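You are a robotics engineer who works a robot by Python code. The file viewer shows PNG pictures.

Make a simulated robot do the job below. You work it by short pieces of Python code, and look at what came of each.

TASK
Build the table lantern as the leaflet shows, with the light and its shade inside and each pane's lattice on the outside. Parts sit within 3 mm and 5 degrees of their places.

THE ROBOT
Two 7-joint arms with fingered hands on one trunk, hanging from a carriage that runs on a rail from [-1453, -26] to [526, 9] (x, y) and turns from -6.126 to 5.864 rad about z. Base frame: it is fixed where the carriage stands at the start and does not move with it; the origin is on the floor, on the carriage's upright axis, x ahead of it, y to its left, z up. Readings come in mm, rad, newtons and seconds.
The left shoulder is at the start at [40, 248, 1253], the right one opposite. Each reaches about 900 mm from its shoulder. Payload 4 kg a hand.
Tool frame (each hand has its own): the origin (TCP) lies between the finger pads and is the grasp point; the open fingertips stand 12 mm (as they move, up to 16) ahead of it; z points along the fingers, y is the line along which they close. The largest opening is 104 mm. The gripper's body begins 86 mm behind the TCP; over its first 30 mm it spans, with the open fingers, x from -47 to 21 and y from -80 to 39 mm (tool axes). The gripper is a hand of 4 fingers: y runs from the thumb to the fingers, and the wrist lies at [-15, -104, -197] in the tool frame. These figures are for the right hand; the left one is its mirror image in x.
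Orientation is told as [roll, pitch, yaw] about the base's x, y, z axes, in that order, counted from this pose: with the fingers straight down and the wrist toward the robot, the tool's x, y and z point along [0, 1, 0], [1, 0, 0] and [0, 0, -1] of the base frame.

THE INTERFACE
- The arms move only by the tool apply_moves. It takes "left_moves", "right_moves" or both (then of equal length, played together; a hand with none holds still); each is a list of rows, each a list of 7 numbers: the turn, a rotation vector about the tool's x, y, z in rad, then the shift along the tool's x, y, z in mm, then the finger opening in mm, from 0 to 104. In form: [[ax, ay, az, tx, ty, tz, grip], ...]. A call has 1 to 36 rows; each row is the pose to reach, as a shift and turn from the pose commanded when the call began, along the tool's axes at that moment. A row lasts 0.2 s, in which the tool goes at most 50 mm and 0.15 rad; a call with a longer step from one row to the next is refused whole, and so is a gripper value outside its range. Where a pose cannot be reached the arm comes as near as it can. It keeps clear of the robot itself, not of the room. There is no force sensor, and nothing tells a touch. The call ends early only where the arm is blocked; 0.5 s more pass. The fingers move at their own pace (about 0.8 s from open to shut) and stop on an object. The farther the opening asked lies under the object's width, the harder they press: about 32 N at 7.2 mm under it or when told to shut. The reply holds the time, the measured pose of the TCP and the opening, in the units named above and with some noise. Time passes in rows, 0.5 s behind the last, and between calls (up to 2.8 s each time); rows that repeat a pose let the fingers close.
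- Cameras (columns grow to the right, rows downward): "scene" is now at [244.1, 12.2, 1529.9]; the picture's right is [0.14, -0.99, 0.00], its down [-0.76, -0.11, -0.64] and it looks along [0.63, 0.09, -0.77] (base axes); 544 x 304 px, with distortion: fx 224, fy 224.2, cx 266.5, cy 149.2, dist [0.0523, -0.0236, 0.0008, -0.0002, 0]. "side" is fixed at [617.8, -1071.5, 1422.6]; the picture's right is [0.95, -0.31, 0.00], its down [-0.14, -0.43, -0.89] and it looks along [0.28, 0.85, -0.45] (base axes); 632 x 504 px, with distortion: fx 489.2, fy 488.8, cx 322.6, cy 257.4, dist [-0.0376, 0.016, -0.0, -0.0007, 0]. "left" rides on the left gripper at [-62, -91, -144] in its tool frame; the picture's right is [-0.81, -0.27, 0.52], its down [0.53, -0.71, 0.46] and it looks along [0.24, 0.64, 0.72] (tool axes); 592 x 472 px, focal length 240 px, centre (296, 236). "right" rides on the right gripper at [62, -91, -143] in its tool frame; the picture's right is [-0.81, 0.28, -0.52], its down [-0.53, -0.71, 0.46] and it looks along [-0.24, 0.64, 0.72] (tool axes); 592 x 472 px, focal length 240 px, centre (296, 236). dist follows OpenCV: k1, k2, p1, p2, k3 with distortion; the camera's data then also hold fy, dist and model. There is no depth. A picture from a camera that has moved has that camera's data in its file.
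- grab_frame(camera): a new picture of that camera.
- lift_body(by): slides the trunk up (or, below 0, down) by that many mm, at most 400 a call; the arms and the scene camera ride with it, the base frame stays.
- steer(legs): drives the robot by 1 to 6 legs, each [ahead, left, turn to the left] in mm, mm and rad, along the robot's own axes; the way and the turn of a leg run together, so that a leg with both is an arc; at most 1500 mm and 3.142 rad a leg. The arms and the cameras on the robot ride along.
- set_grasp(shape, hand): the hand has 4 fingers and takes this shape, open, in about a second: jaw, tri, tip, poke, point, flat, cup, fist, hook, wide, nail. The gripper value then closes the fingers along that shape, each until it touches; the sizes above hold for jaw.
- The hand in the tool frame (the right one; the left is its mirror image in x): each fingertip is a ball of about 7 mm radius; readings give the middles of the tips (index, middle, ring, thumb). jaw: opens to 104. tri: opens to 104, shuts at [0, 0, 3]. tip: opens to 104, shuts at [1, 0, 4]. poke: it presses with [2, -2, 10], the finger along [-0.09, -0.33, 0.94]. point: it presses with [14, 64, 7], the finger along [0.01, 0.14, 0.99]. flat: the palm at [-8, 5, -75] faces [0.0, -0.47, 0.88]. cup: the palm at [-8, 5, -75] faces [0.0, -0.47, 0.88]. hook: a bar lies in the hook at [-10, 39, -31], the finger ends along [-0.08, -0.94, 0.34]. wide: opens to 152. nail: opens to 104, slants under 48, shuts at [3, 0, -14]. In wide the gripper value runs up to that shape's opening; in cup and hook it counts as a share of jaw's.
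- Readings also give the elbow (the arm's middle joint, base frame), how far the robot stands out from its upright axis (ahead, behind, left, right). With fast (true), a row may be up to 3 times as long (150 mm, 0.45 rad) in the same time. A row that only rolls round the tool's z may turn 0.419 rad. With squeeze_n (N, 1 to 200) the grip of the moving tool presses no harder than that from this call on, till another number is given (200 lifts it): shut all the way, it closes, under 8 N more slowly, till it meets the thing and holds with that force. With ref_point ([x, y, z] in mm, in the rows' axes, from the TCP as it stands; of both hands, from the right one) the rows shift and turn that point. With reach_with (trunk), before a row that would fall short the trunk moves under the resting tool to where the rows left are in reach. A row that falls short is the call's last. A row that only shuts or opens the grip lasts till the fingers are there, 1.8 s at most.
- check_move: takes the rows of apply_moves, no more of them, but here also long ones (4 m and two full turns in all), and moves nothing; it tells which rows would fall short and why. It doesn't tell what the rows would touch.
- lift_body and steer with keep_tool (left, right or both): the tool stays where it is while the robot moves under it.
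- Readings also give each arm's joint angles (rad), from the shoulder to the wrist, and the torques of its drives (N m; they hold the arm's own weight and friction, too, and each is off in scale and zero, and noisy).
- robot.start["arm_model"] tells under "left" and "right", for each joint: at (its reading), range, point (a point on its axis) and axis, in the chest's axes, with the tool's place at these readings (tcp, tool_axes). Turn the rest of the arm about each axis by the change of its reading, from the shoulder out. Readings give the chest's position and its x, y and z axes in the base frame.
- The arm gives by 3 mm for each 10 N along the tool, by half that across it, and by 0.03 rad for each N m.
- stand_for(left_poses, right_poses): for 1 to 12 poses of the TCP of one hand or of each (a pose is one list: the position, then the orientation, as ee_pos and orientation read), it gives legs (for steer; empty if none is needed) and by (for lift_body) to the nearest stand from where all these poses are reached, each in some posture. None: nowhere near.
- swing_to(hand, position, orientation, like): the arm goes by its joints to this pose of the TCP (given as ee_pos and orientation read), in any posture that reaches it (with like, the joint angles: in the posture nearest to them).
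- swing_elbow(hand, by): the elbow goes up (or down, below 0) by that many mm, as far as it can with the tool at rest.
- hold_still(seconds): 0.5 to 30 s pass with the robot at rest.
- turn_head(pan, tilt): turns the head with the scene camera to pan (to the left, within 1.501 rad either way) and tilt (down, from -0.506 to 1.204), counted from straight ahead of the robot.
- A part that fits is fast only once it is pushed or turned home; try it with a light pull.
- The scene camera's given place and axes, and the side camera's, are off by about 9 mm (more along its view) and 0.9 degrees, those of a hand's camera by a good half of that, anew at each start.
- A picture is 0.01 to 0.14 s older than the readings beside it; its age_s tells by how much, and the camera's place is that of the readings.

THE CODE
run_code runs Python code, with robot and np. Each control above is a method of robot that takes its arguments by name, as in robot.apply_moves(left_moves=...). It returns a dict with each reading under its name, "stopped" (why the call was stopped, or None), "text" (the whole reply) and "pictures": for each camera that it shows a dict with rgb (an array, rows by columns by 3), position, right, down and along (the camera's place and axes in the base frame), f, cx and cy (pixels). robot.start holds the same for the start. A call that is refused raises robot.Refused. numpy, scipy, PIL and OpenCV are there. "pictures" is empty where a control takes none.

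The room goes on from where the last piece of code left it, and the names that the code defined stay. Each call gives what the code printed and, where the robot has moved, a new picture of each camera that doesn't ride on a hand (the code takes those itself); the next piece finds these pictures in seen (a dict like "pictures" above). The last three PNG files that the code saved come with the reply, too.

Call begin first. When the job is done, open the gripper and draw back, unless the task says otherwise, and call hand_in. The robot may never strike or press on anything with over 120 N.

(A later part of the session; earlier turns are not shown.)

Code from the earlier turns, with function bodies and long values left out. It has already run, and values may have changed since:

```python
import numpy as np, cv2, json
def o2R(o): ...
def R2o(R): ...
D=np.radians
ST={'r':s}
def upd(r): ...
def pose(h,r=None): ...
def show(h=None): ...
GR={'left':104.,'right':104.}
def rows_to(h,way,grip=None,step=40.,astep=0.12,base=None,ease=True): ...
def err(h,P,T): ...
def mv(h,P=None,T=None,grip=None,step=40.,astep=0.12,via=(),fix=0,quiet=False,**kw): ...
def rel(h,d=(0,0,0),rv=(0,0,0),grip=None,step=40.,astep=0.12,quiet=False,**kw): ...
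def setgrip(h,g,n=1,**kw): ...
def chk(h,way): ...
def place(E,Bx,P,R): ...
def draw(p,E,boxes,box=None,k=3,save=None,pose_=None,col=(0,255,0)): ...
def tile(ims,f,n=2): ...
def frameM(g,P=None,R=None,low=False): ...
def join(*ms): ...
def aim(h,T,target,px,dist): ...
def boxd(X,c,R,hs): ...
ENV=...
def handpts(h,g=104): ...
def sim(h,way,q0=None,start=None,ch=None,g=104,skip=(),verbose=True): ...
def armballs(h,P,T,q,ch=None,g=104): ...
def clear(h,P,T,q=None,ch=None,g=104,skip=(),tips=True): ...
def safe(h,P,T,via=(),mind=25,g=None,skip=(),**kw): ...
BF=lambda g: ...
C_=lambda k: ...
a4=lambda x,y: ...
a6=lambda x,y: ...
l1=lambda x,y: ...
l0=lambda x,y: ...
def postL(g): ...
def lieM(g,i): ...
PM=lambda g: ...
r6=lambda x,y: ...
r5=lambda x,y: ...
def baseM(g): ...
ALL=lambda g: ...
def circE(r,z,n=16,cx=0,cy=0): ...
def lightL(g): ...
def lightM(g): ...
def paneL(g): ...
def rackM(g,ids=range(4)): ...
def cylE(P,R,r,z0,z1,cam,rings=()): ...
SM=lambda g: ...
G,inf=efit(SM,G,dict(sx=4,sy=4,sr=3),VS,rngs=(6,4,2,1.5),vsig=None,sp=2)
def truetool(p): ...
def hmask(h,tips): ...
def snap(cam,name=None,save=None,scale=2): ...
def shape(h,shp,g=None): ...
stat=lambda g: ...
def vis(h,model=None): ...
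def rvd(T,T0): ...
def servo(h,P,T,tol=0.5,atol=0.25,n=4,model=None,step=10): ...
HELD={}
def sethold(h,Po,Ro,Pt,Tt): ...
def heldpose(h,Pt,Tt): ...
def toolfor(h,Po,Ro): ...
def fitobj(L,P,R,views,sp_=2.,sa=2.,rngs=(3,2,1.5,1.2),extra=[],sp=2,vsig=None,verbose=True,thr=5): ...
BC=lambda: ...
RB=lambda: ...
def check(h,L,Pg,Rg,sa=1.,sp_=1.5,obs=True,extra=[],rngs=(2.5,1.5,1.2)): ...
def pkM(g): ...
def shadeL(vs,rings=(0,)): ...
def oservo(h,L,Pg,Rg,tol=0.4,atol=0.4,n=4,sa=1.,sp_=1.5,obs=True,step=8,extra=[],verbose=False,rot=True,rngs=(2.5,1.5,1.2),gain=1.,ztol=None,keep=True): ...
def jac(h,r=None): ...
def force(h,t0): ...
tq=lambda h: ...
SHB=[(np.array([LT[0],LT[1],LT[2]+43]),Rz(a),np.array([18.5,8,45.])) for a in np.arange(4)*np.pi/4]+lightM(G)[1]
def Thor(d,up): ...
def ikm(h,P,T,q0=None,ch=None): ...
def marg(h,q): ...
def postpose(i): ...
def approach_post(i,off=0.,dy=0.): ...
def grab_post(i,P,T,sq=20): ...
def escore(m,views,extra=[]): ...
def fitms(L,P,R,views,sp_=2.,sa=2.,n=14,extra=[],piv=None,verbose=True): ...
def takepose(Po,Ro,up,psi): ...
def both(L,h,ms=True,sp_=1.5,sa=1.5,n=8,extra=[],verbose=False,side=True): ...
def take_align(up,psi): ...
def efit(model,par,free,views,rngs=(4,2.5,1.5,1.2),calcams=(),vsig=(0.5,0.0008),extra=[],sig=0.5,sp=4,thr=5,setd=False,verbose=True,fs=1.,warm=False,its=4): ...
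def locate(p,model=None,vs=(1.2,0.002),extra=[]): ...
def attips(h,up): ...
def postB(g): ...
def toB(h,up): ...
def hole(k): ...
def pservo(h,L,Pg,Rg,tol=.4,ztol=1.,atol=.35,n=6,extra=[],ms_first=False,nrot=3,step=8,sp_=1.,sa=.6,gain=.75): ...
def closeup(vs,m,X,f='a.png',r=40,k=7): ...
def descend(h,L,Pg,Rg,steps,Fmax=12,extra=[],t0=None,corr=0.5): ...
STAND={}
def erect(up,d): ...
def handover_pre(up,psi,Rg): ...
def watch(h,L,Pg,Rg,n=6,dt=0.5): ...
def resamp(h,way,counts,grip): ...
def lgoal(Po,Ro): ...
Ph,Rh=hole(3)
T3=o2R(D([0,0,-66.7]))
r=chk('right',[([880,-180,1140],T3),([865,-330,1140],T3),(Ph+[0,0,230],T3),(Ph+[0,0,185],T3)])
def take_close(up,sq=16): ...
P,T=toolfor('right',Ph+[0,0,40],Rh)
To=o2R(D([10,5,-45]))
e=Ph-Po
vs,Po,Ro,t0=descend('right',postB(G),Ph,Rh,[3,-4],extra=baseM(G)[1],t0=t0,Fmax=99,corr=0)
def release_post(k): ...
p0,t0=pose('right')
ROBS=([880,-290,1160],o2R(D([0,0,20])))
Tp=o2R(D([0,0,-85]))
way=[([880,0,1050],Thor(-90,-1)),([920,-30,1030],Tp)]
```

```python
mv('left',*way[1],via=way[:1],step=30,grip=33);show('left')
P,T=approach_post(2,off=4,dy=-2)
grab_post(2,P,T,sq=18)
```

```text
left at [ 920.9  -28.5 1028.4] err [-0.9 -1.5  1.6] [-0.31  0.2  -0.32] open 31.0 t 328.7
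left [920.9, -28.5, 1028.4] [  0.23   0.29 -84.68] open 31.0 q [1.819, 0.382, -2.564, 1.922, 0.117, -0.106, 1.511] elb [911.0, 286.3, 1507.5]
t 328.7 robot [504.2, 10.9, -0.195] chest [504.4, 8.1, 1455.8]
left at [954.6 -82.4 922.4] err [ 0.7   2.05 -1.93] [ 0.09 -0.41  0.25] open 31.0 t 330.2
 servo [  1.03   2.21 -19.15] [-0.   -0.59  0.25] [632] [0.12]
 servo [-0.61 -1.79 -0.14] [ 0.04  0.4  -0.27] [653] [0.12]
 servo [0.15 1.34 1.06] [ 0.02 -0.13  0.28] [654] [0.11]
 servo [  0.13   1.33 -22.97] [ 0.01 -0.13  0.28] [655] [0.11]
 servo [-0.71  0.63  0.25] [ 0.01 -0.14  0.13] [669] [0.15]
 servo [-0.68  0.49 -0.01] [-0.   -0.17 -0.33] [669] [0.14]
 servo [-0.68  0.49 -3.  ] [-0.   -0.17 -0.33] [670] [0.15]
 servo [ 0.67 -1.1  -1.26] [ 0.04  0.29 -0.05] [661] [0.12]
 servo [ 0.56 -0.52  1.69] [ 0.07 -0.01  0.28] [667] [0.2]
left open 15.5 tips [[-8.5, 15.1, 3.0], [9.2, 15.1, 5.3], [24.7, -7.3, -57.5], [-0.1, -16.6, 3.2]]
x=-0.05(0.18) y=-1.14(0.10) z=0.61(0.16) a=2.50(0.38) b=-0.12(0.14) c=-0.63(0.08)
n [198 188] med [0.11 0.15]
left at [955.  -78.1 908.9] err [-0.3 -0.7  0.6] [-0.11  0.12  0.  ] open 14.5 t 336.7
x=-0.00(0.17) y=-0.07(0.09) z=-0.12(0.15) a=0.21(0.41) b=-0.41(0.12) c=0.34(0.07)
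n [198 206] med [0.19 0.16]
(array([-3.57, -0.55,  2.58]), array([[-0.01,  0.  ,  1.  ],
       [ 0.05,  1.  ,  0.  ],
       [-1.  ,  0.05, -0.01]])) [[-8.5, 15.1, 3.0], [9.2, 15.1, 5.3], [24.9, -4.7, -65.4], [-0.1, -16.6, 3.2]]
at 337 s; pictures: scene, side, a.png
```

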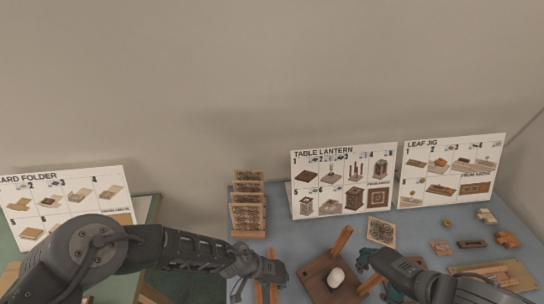

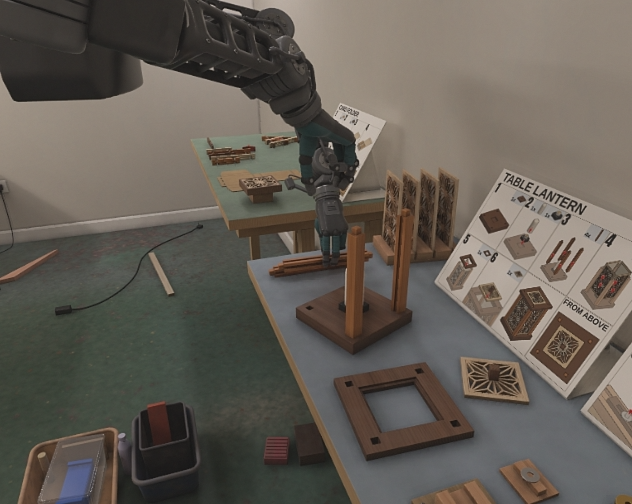

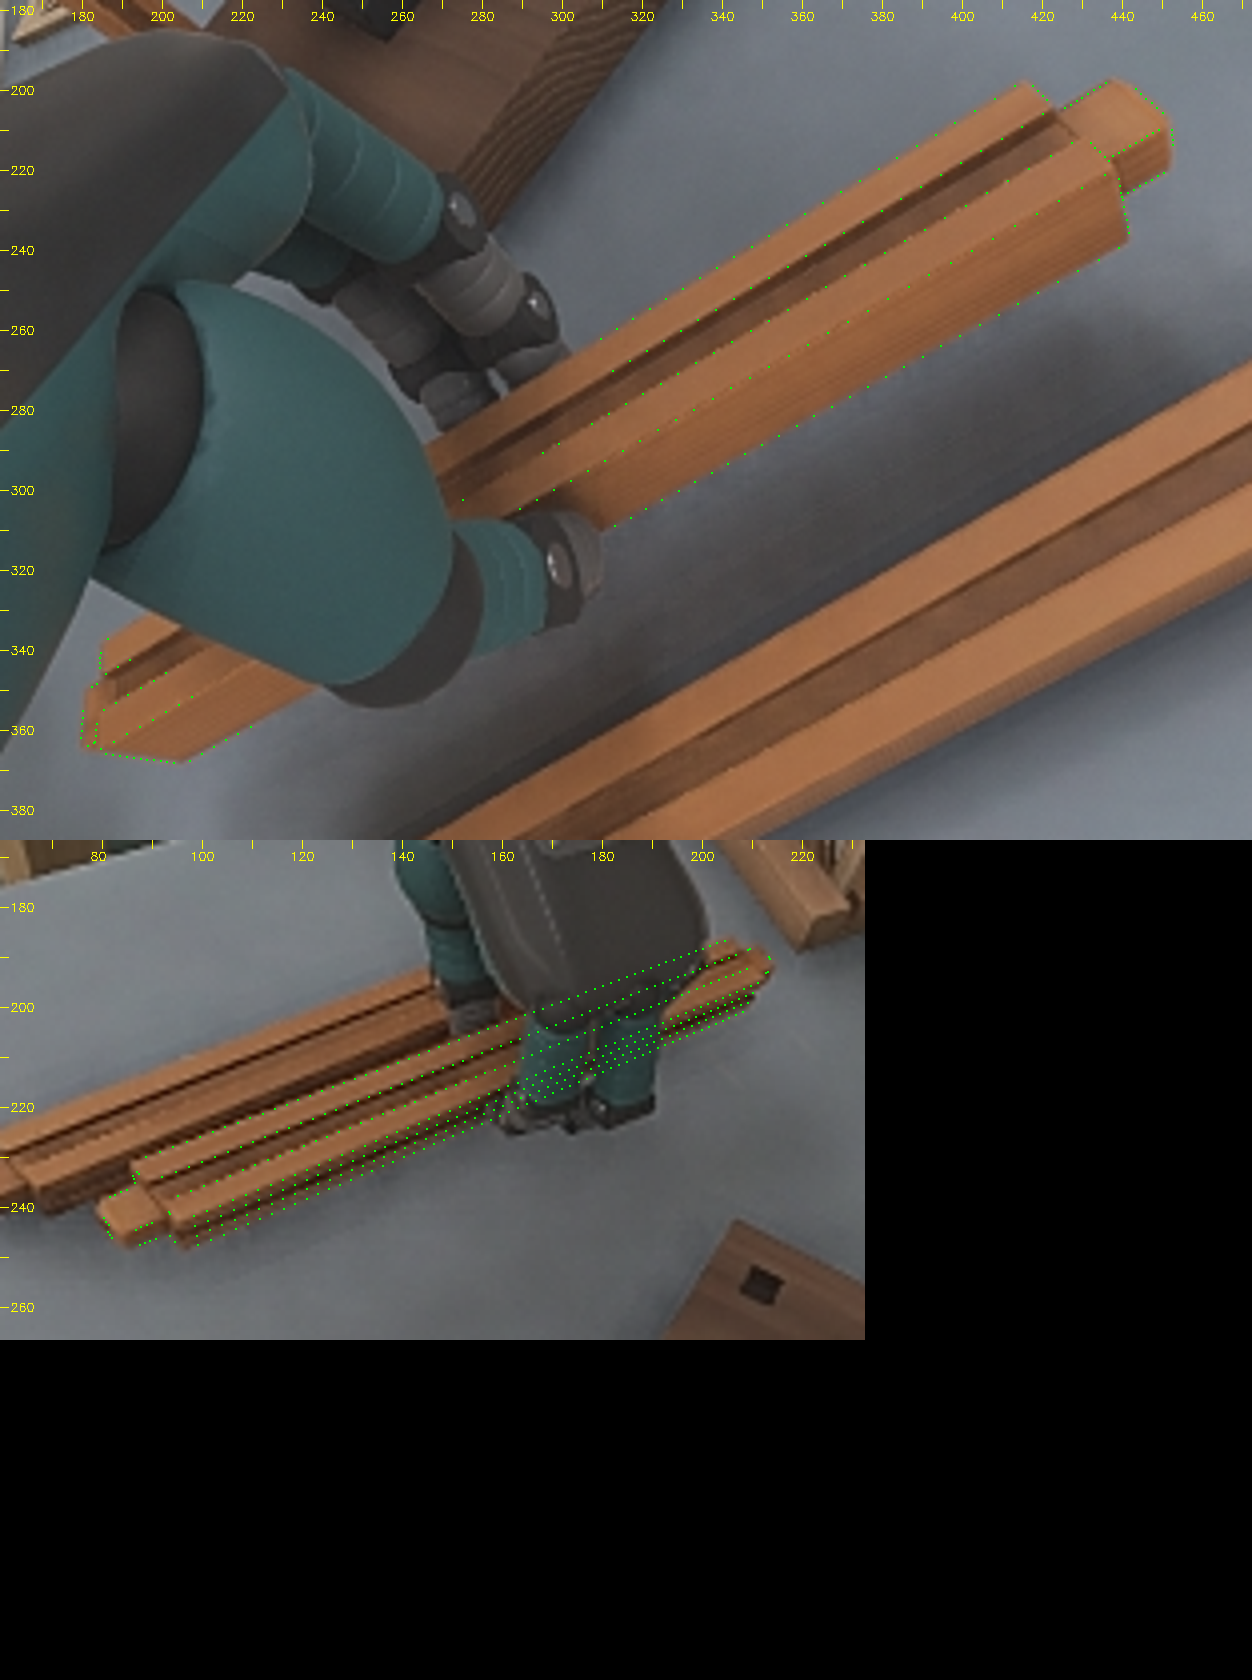

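```python
HP=np.array([920,-50,1045.])
Rg=erect(1,0)
Po,Ro=handover_pre(1,0,Rg);show()
```

```text
every row is in reach
left fingertips at the last pose, as now bent (base frame): [[919.0, -66.0, 1040.0], [920.0, -66.0, 1058.0], [852.0, -43.0, 1075.0], [920.0, -35.0, 1049.0]]
Traceback (most recent call last):
  File "code72", line 3, in <module>
    Rg=erect(1,0)
  File "code58", line 7, in erect
    safe('left',P,T,via=via,mind=15,g=22,step=30,astep=0.1,fix=1);show('left')
    ~~~~^^^^^^^^^^^^^^^^^^^^^^^^^^^^^^^^^^^^^^^^^^^^^^^^^^^^^^^^^
  File "code20", line 23, in safe
    if e>3 or w[0]<mind: raise Exception('NOT moved %s %s'%(round(e,1),w))
                         ^^^^^^^^^^^^^^^^^^^^^^^^^^^^^^^^^^^^^^^^^^^^^^^^^
Exception: NOT moved 9.7 (64.9, 'table', 'hand1')
at 337 s; pictures: scene, side
```

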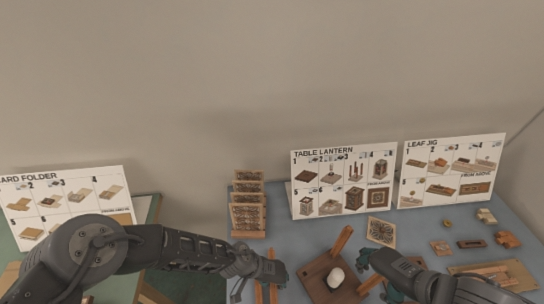

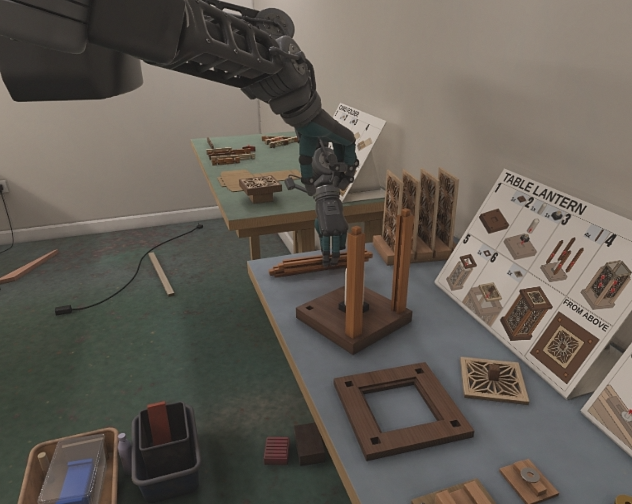

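```python
p0,t0=pose('left');safe('left',[925,-50,1030],t0,via=[(p0+[0,0,30],t0)],g=22,mind=10)
upd(robot.swing_elbow(hand='left',by=-200));show('left')
Rg=erect(1,0)
Po,Ro=handover_pre(1,0,Rg);show()
```

```text
left at [ 924.9  -50.6 1032.5] err [ 0.1  0.6 -2.5] [ 0.11 -0.01 -0.  ] open 14.5 t 338.0
left [925.2, -51.0, 1032.8] [ -0.06   0.11 -93.11] open 14.5 q [1.288, 0.67, -1.862, 1.833, -1.74, 0.56, 2.848] elb [880.8, 371.6, 1370.5]
t 340.9 robot [504.2, 10.9, -0.195] chest [505.1, 9.9, 1455.4]
every row is in reach
left fingertips at the last pose, as now bent (base frame): [[919.0, -65.0, 1038.0], [919.0, -65.0, 1055.0], [852.0, -42.0, 1072.0], [920.0, -35.0, 1046.0]]
Traceback (most recent call last):
  File "code73", line 4, in <module>
    Rg=erect(1,0)
  File "code58", line 7, in erect
    safe('left',P,T,via=via,mind=15,g=22,step=30,astep=0.1,fix=1);show('left')
    ~~~~^^^^^^^^^^^^^^^^^^^^^^^^^^^^^^^^^^^^^^^^^^^^^^^^^^^^^^^^^
  File "code20", line 23, in safe
    if e>3 or w[0]<mind: raise Exception('NOT moved %s %s'%(round(e,1),w))
                         ^^^^^^^^^^^^^^^^^^^^^^^^^^^^^^^^^^^^^^^^^^^^^^^^^
Exception: NOT moved 10.4 (98.9, 'table', 'hand10')
at 341 s; pictures: scene, side
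```

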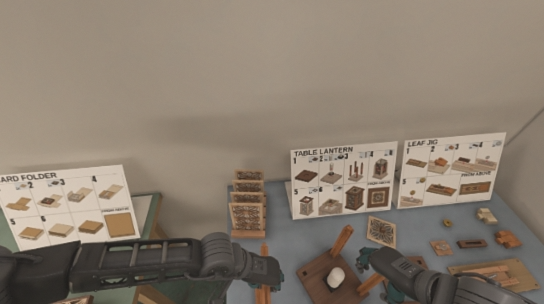

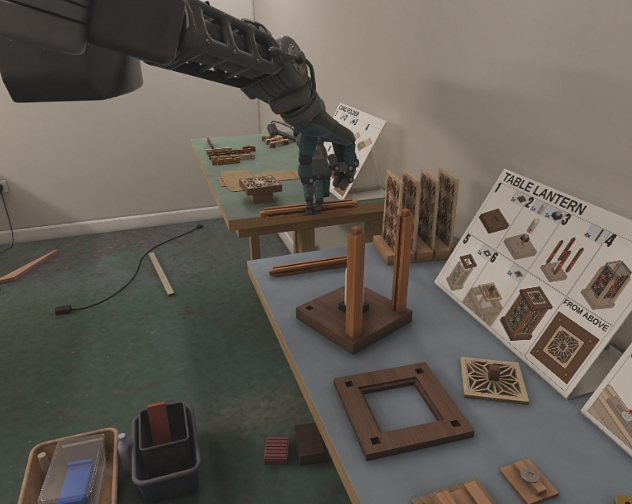

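```python
def safe(h,P,T,via=(),mind=25,g=None,skip=(),**kw):
    way=list(via)+[(P,T)]
    e,w,q=sim(h,way,g=GR[h] if g is None else g,skip=skip,verbose=False)
    if w[0]<mind: raise Exception('NOT moved %s %s'%(round(e,1),w))
    txt=robot.check_move(**{h+'_moves':rows_to(h,way,step=100,astep=.3)[:36]})['text']
    if 'every row is in reach' not in txt: raise Exception('NOT moved '+txt)
    r=mv(h,P,T,via=via,**kw)
    if r.get('stopped'): raise Exception('stopped')
    e,a=err(h,P,T)
    if np.linalg.norm(e)>12 or np.linalg.norm(a)>3: raise Exception('fell short '+r['text'][:300])
    return r
Rg=erect(1,0)
Po,Ro=handover_pre(1,0,Rg);show()
```

```text
every row is in reach
left fingertips at the last pose, as now bent (base frame): [[919.0, -65.0, 1038.0], [919.0, -65.0, 1055.0], [852.0, -42.0, 1072.0], [920.0, -35.0, 1046.0]]
left at [ 918.1  -49.6 1046.9] err [-0.67 -0.82  1.7 ] [0.15 0.01 0.18] open 14.5 t 347.6
left [918.1, -49.6, 1046.9] [ 89.5   -0.17 -92.93] open 14.5 q [0.935, 0.497, -2.183, 1.866, -1.072, -1.37, 0.559] elb [843.6, 330.4, 1262.7]
t 347.6 robot [504.2, 10.9, -0.195] chest [505.2, 8.4, 1457.8]
post [ 920.34  -51.76 1045.36] [ 0.    0.87 -0.23] [-3.95  0.35  3.02]
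right at [ 921.4  -50.  1195.8] err [ 0.25 -1.76  1.55] [-0.17 -0.05 -0.35] open 46.7 t 350.3
 servo [  0.27   1.16 -17.71] [-0.85 -0.23 -0.62] [394] [0.14]
 servo [ 0.93  0.36 -0.26] [-0.07  0.27  0.18] [410] [0.17]
take err [ 0.41  1.1  45.71] [-0.1   0.22  0.2 ] post [ 921.3   -51.26 1045.17] [0.01 0.01 1.  ]
take err [1.53 1.96 1.12] [-0.23  0.1   0.32] post [ 921.09  -51.09 1045.41] [0.01 0.01 1.  ]
take err [0.54 0.39 0.67] [-0.17  0.17  0.34] post [ 921.19  -51.15 1045.62] [0.01 0.01 1.  ]
[(array([ 0.31, -1.42,  2.24]), [0.19921179177826717]), (array([-0.88, -0.44, -0.12]), [0.17834549413771564])]
left [918.4, -49.1, 1047.3] [ 89.44  -0.17 -92.93] open 13.4 q [0.935, 0.499, -2.183, 1.868, -1.072, -1.37, 0.559] elb [842.2, 330.8, 1266.0]
right [922.9, -49.4, 1133.6] [-0.63  0.52 -0.74] open 46.7 q [1.529, 0.389, -1.901, 2.098, 0.702, -1.353, 1.724] elb [781.4, -397.9, 1433.7]
t 353.2 robot [504.2, 10.9, -0.195] chest [505.1, 8.3, 1457.9]
at 353 s; pictures: scene, side, a.png, b.png
```

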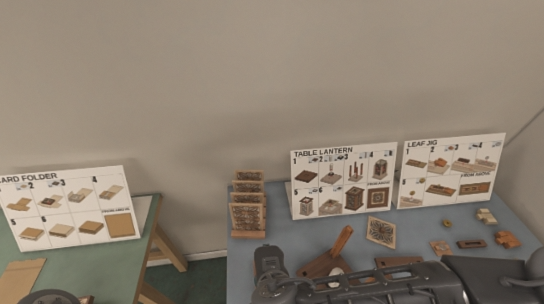

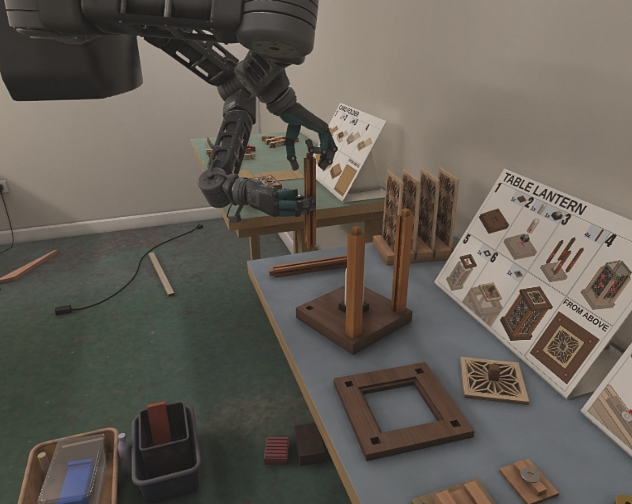

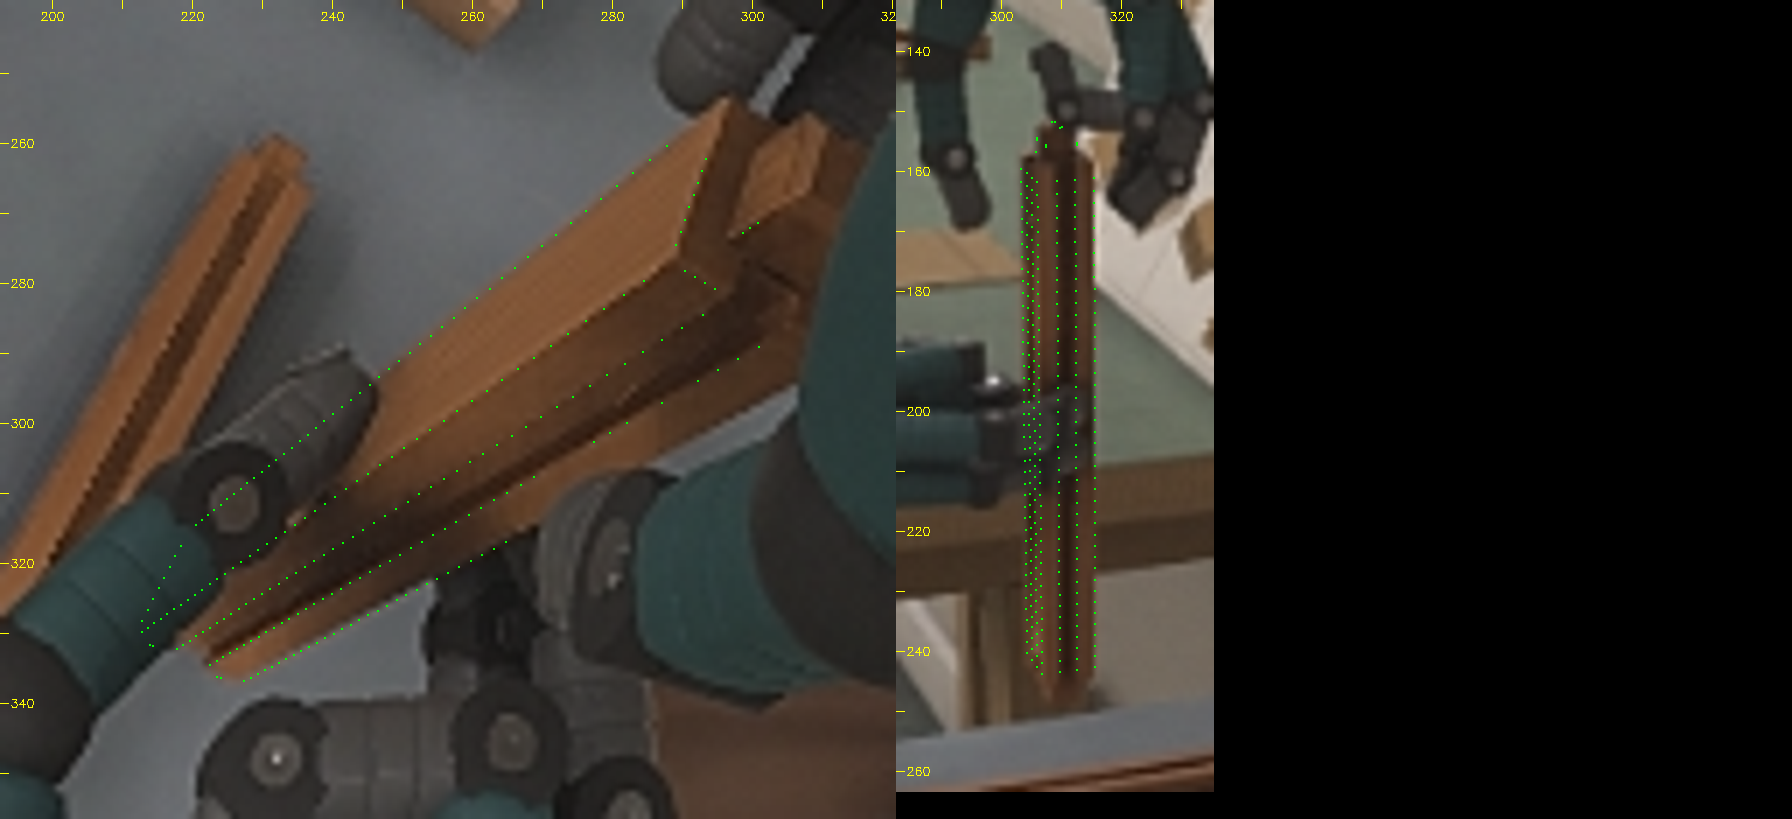

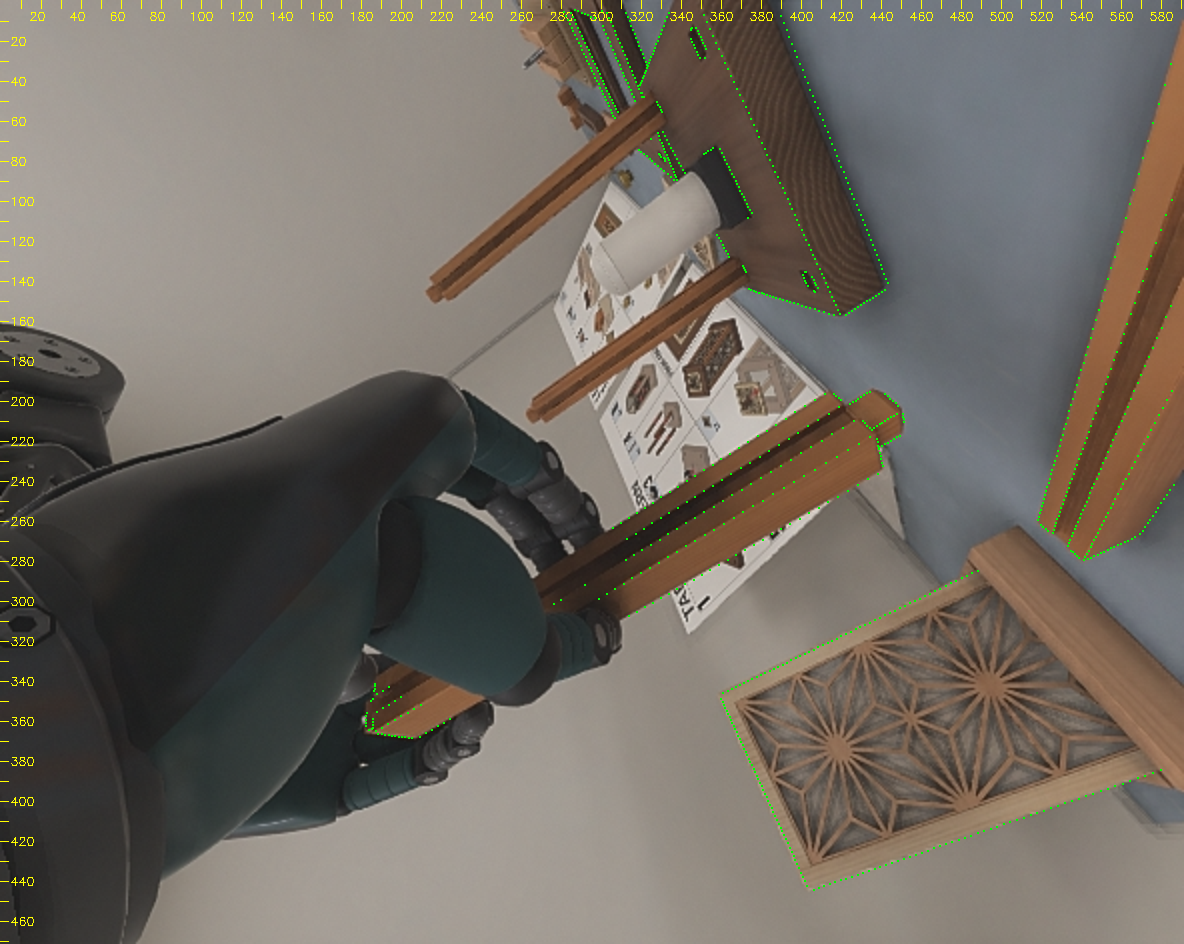

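```python
def insert_post(k,via=()):
    global vs,Po,Ro,Ph,Rh,t0
    Ph,Rh=hole(k);P,T=toolfor('right',Ph+[0,0,36],Rh);print(P,np.degrees(R2o(T)))
    safe('right',P,T,via=[(v,T if t is None else t) for v,t in via]+[(P+[0,0,15],T)],step=30,astep=.09,mind=15)
    vs,Po,Ro=pservo('right',postB(G),Ph+[0,0,19],Rh,tol=1.5,ztol=2,n=2,atol=.5,ms_first=True,sa=1.2)
    vs,Po,Ro=pservo('right',postB(G),Ph+[0,0,15.5],Rh,nrot=0,tol=.5,n=5)
    e=Ph-Po
    if np.abs(e[:2]).max()<.9 and np.degrees(np.abs(rvd(Rh,Ro)).max())<2.5:
        vs,Po,Ro,t0=descend('right',postB(G),Ph,Rh,[2,3,3,4,3,2,2],extra=baseM(G)[1],Fmax=5)
    print(ST['r']['right_fingertips'])
    closeup(vs,join(place(*postB(G),Po,Ro),baseM(G)),Ph,'c.png')
take_close(1);toB('right',1)
insert_post(1,[([975,-130,1135],None)])
```

```text
right open 16.6 tips [[8.3, 11.7, 2.7], [-9.0, 11.5, 2.5], [-24.5, -7.3, -60.6], [0.0, -15.7, 2.7]]
at tips [ 0.81 -5.4   3.7 ] [[8.3, 11.7, 2.7], [-9.0, 11.5, 2.5], [-24.5, -7.3, -60.6], [0.0, -15.7, 2.7]]
left open 47.0 tips [[-8.4, 31.0, 4.2], [9.4, 32.1, 3.6], [24.3, -6.9, -55.9], [0.0, -32.4, 3.1]]
left at [ 848.9  -44.6 1048.2] err [-0.31 -0.62  1.62] [ 0.11 -0.06  0.  ] open 47.2 t 357.4
(array([-0.93, -2.7 , 88.05]), array([[ 0.01, -1.  ,  0.01],
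       [-1.  , -0.01, -0.04],
       [ 0.04, -0.01, -1.  ]])) at tips [ 0.28 -5.71  3.7 ] [[7.7, 10.4, 3.8], [-9.9, 11.4, 3.9], [-25.3, -3.4, -66.2], [-0.5, -16.5, 2.3]]
[ 983.74 -188.65 1115.22] [ 0.83  2.04 23.77]
right at [ 982.7 -187.8 1115.5] err [ 1.04 -0.85 -0.28] [ 0.36 -0.05 -0.02] open 14.1 t 359.4
 err [  5.22  -0.26 -16.62] [-0.12 -1.3  -3.06] inhand [ -0.04  -2.05 190.82]
 err [1.71 0.57 0.62] [ 0.4  -0.61  0.7 ] inhand [  0.04  -3.93 190.24]
 err [-0.98  0.3  -0.18] [0.02 0.16 0.1 ] inhand [ -0.47  -3.79 190.48]
 err [-0.93  0.26 -3.71] [0.01 0.14 0.11] inhand [ -0.42  -3.83 190.45]
 err [-0.26  0.88 -1.58] [0.01 0.2  0.09] inhand [ -0.31  -3.75 189.95]
 err [-0.22  0.66 -0.08] [0.05 0.07 0.27] inhand [ -0.43  -3.99 189.97]
 err [-0.45 -1.55  0.8 ] [-0.13  0.1   0.19] inhand [  0.07  -3.82 190.21]
 err [-2.49 -0.55  0.06] [-0.03  1.08  1.71] inhand [ -1.36  -1.07 190.15]
 err [-1.75 -0.3  -0.92] [-0.01  1.08  1.84] inhand [ -1.5   -1.02 190.07]
[[7.7, 10.4, 3.8], [-8.4, 11.1, 3.3], [-25.3, -3.4, -66.2], [0.3, -16.8, 2.4]]
at 364 s; pictures: scene, side, c.png
```

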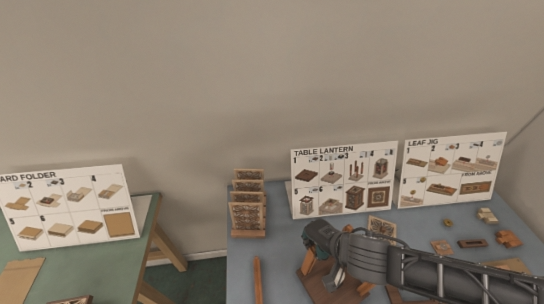

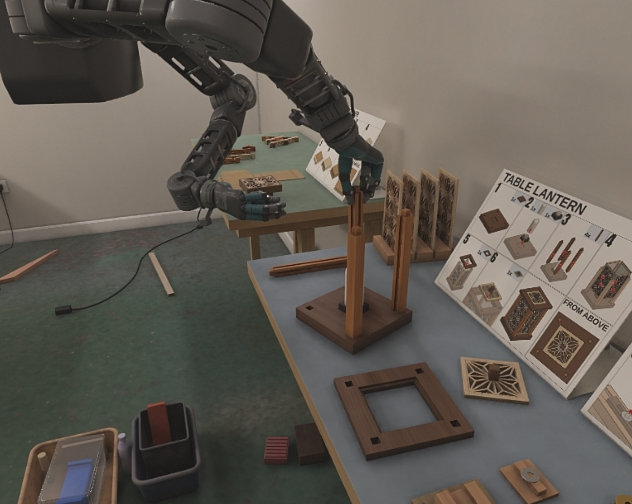

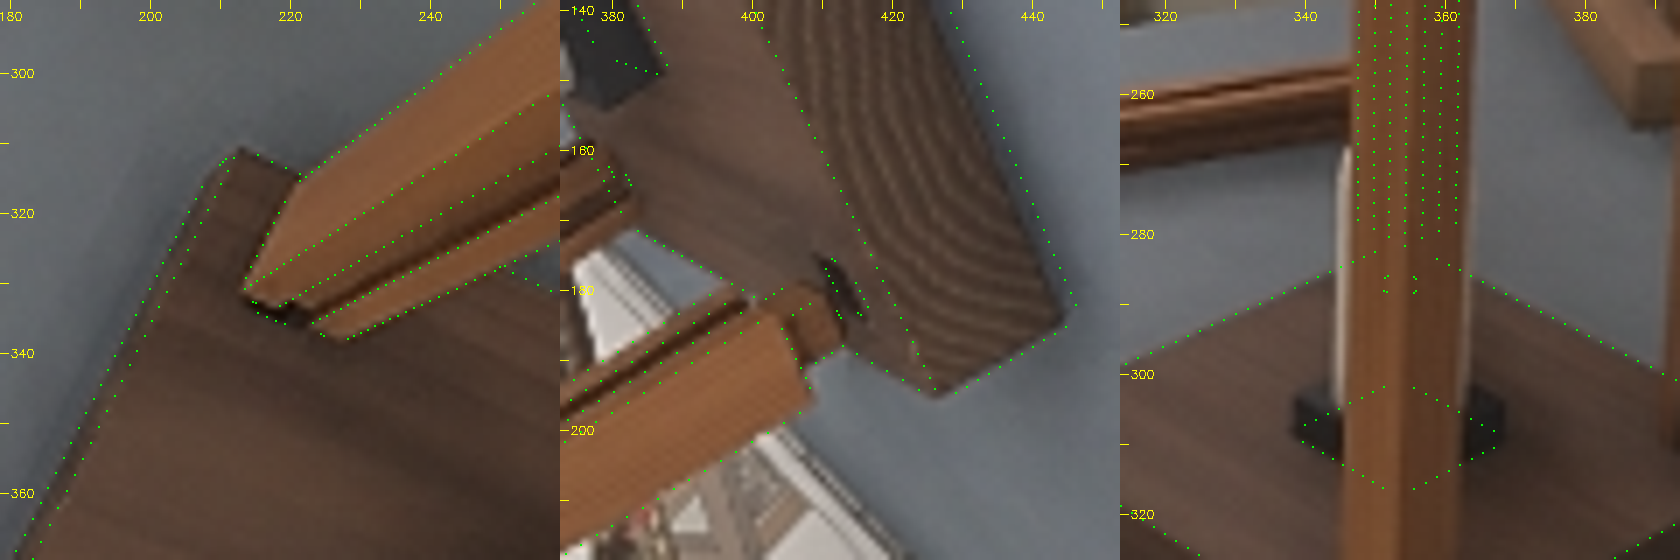

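```python
def occ(): return SHB+sum([place(*postB(G),*v)[1] for v in STAND.values()],[])
def final_insert(k):
    global vs,Po,Ro,Ph,Rh,t0
    Ph,Rh=hole(k)
    vs,Po,Ro=pservo('right',postB(G),Ph+[0,0,15.5],Rh,nrot=0,tol=.65,ztol=1.3,n=6,extra=occ())
    e=Ph-Po
    if np.abs(e[:2]).max()<.9 and np.degrees(np.abs(rvd(Rh,Ro)).max())<2.5:
        t0=tq('right')
        vs,Po,Ro,t0=descend('right',postB(G),Ph,Rh,[5,3,4,3,2,2],extra=baseM(G)[1]+occ(),Fmax=5)
    print(ST['r']['right_fingertips'])
    closeup(vs,join(place(*postB(G),Po,Ro),baseM(G)),Ph,'c.png')
final_insert(1)
```

```text
err [-1.85 -0.22 -0.91] [0.01 1.09 1.89] inhand [ -1.61  -0.96 190.09]
 err [0.06 0.06 0.18] [0.07 1.23 2.14] inhand [ -1.75  -0.84 190.06]
h 11.30 xy [0.81 0.13] rot [-0.21  1.02  1.89] tool z 1089.66 F [-0. -0. -0.]
h 7.95 xy [ 0.89 -0.  ] rot [-0.24  0.87  1.76] tool z 1086.15 F [ 0.6 -0.1 -0.1]
h 4.23 xy [0.92 0.  ] rot [-0.27  0.86  1.62] tool z 1082.34 F [-0.3 -0.5  0.9]
h 1.67 xy [ 0.82 -0.04] rot [-0.41  0.47  0.87] tool z 1079.35 F [ 0.6 -0.1  2.9]
h 1.88 xy [ 1.   -0.19] rot [-0.28  0.28  0.43] tool z 1079.20 F [ 0.1 -0.4  6. ]
[[8.3, 10.8, 3.1], [-9.3, 10.7, 3.4], [-25.3, -3.4, -66.2], [-1.0, -15.5, 1.4]]
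at 368 s; pictures: scene, side, c.png
```

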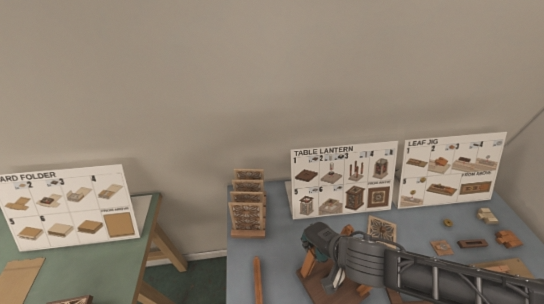

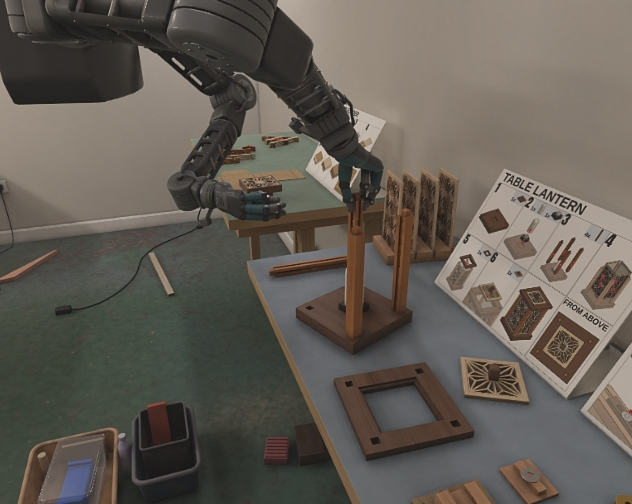

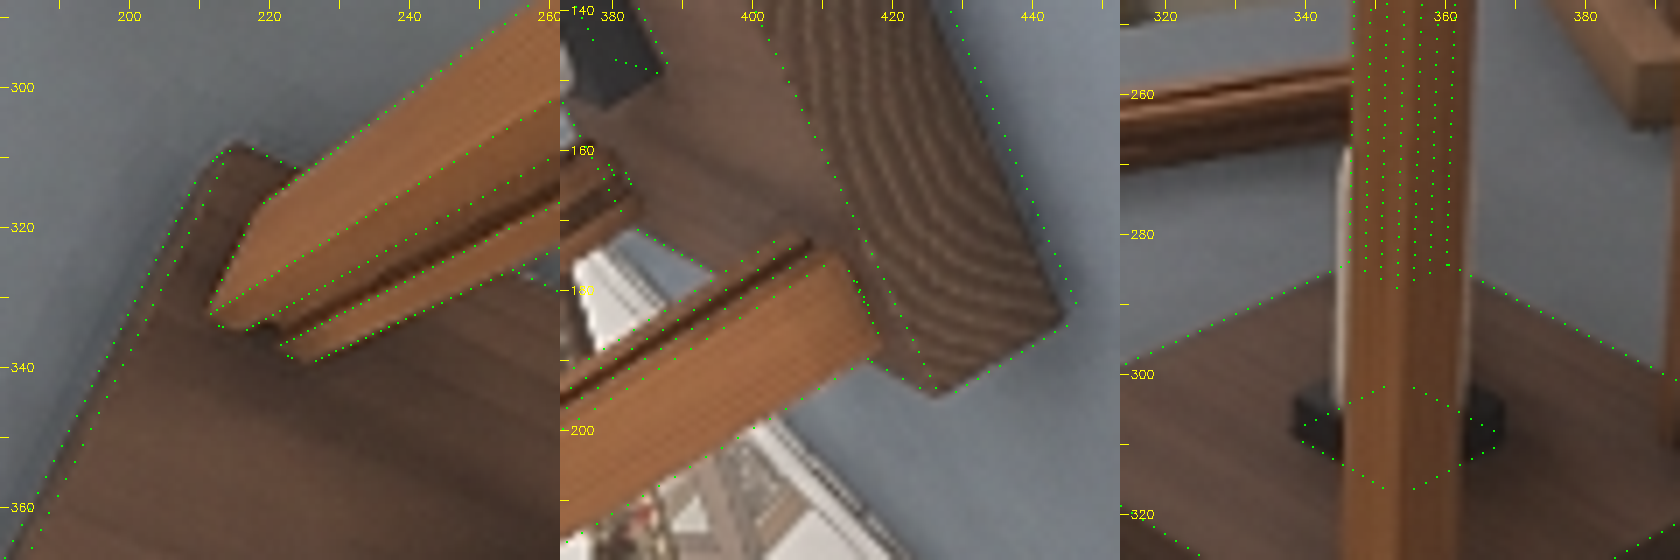

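```python
rel('right',[0,0,3],quiet=True)
def release_post(k):
    Ph,Rh=hole(k)
    setgrip('right',46);rel('right',[0,0,70],step=12)
    vs=[vis('right')[0],vis('left')[0],snap('side')]
    Po,Ro=fitms(postB(G),Ph+[0,0,1.3],Rh,vs,sp_=.5,sa=.5,n=5,extra=baseM(G)[1]+occ());print('post',k,Po-Ph,np.degrees(rvd(Ro,Rh)))
    STAND[k]=(Po,Ro);ENV['post%d'%k]=(Ph+[0,0,110],Rh,np.array([11,11,110.]))
    m=place(*postB(G),Po,Ro);tile([draw(vs[0],*m,k=5),draw(vs[1],*m,k=4)],'b.png',2)
release_post(1)
p0,t0=pose('right');ROBS=([890,-280,1175],o2R(D([0,0,20])))
safe('right',*ROBS,via=[(p0+[0,0,25],t0)],mind=10)
safe('left',[915,-30,1020],o2R(D([0,0,-90])),step=30,grip=34);show('left')
P,T=approach_post(1)
grab_post(1,P,T,sq=18)
```

```text
right open 47.4 tips [[8.7, 29.8, 5.0], [-9.2, 29.7, 3.5], [-24.0, -6.7, -56.2], [0.4, -31.7, 1.9]]
right at [ 980.3 -190.6 1152.5] err [-0.4  2.8 -0.9] [0. 0. 0.] open 47.3 t 372.4
scores [76.4  76.14 76.13 76.09 76.05] [25.51 26.57 24.32]
x=-0.03(0.29) y=0.02(0.22) z=0.07(0.34) a=0.01(0.08) b=0.01(0.11) c=-0.05(0.38)
n [137 223  65] med [0.14 0.11 0.15]
post 1 [-0.79  0.06  1.76] [0.22 0.1  0.33]
right at [ 892.2 -278.2 1171.9] err [-2.2 -1.8  3.1] [-0.07  0.03  0.  ] open 47.3 t 373.8
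left at [ 917.8  -30.5 1020.1] err [-2.8  0.5 -0.1] [-0.06  0.29 -0.27] open 32.6 t 377.2
left [917.8, -30.5, 1020.1] [  0.29   0.06 -89.73] open 32.6 q [1.637, 0.553, -2.33, 1.888, 1.326, -0.223, 0.047] elb [903.7, 335.9, 1449.7]
t 377.2 robot [504.2, 10.9, -0.195] chest [504.7, 8.4, 1451.5]
left at [934.9 -33.9 918.3] err [1.66 3.52 2.17] [-0.06 -0.52  0.45] open 32.6 t 378.4
 servo [  2.64   2.74 -16.3 ] [-0.14 -0.51  0.49] [301] [0.1]
 servo [-0.9  -0.52 -1.13] [-0.06  0.12 -0.02] [310] [0.11]
 servo [-1.21 -0.7  -1.19] [-0.08  0.16 -0.03] [309] [0.11]
 servo [ -1.23  -0.71 -25.22] [-0.08  0.16 -0.02] [309] [0.12]
 servo [-0.33  0.03 -0.84] [-0.09  0.12 -0.03] [329] [0.11]
 servo [-0.12 -0.22  0.98] [ 0.3  -0.36 -0.07] [328] [0.14]
 servo [-0.11 -0.19 -1.98] [ 0.3  -0.36 -0.07] [329] [0.13]
 servo [ 0.87 -0.08 -0.53] [0.25 0.34 0.01] [326] [0.13]
 servo [ 0.24 -0.24 -0.59] [-0.3  -0.17  0.01] [321] [0.12]
left open 14.5 tips [[-9.4, 12.8, 3.6], [9.6, 13.6, 4.4], [25.2, -6.7, -57.7], [-0.3, -17.7, 3.2]]
x=0.71(0.26) y=1.66(0.11) z=1.57(0.17) a=-0.32(0.59) b=1.28(0.13) c=0.39(0.07)
n [ 95 198] med [0.34 0.13]
left at [936.6 -28.  910.1] err [ 0.1 -2.3  1.1] [-0.06  0.11  0.  ] open 13.3 t 385.6
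x=-0.32(0.30) y=-0.68(0.11) z=1.29(0.15) a=0.60(0.59) b=-0.61(0.12) c=0.00(0.07)
n [106 216] med [0.47 0.12]
(array([0.61, 0.08, 1.05]), array([[ 0.01,  0.01,  1.  ],
       [ 0.  ,  1.  , -0.01],
       [-1.  ,  0.  ,  0.01]])) [[-9.4, 12.8, 3.6], [9.6, 13.6, 4.4], [24.6, -3.7, -66.3], [0.1, -17.2, 3.1]]
at 386 s; pictures: scene, side, b.png, a.png
```

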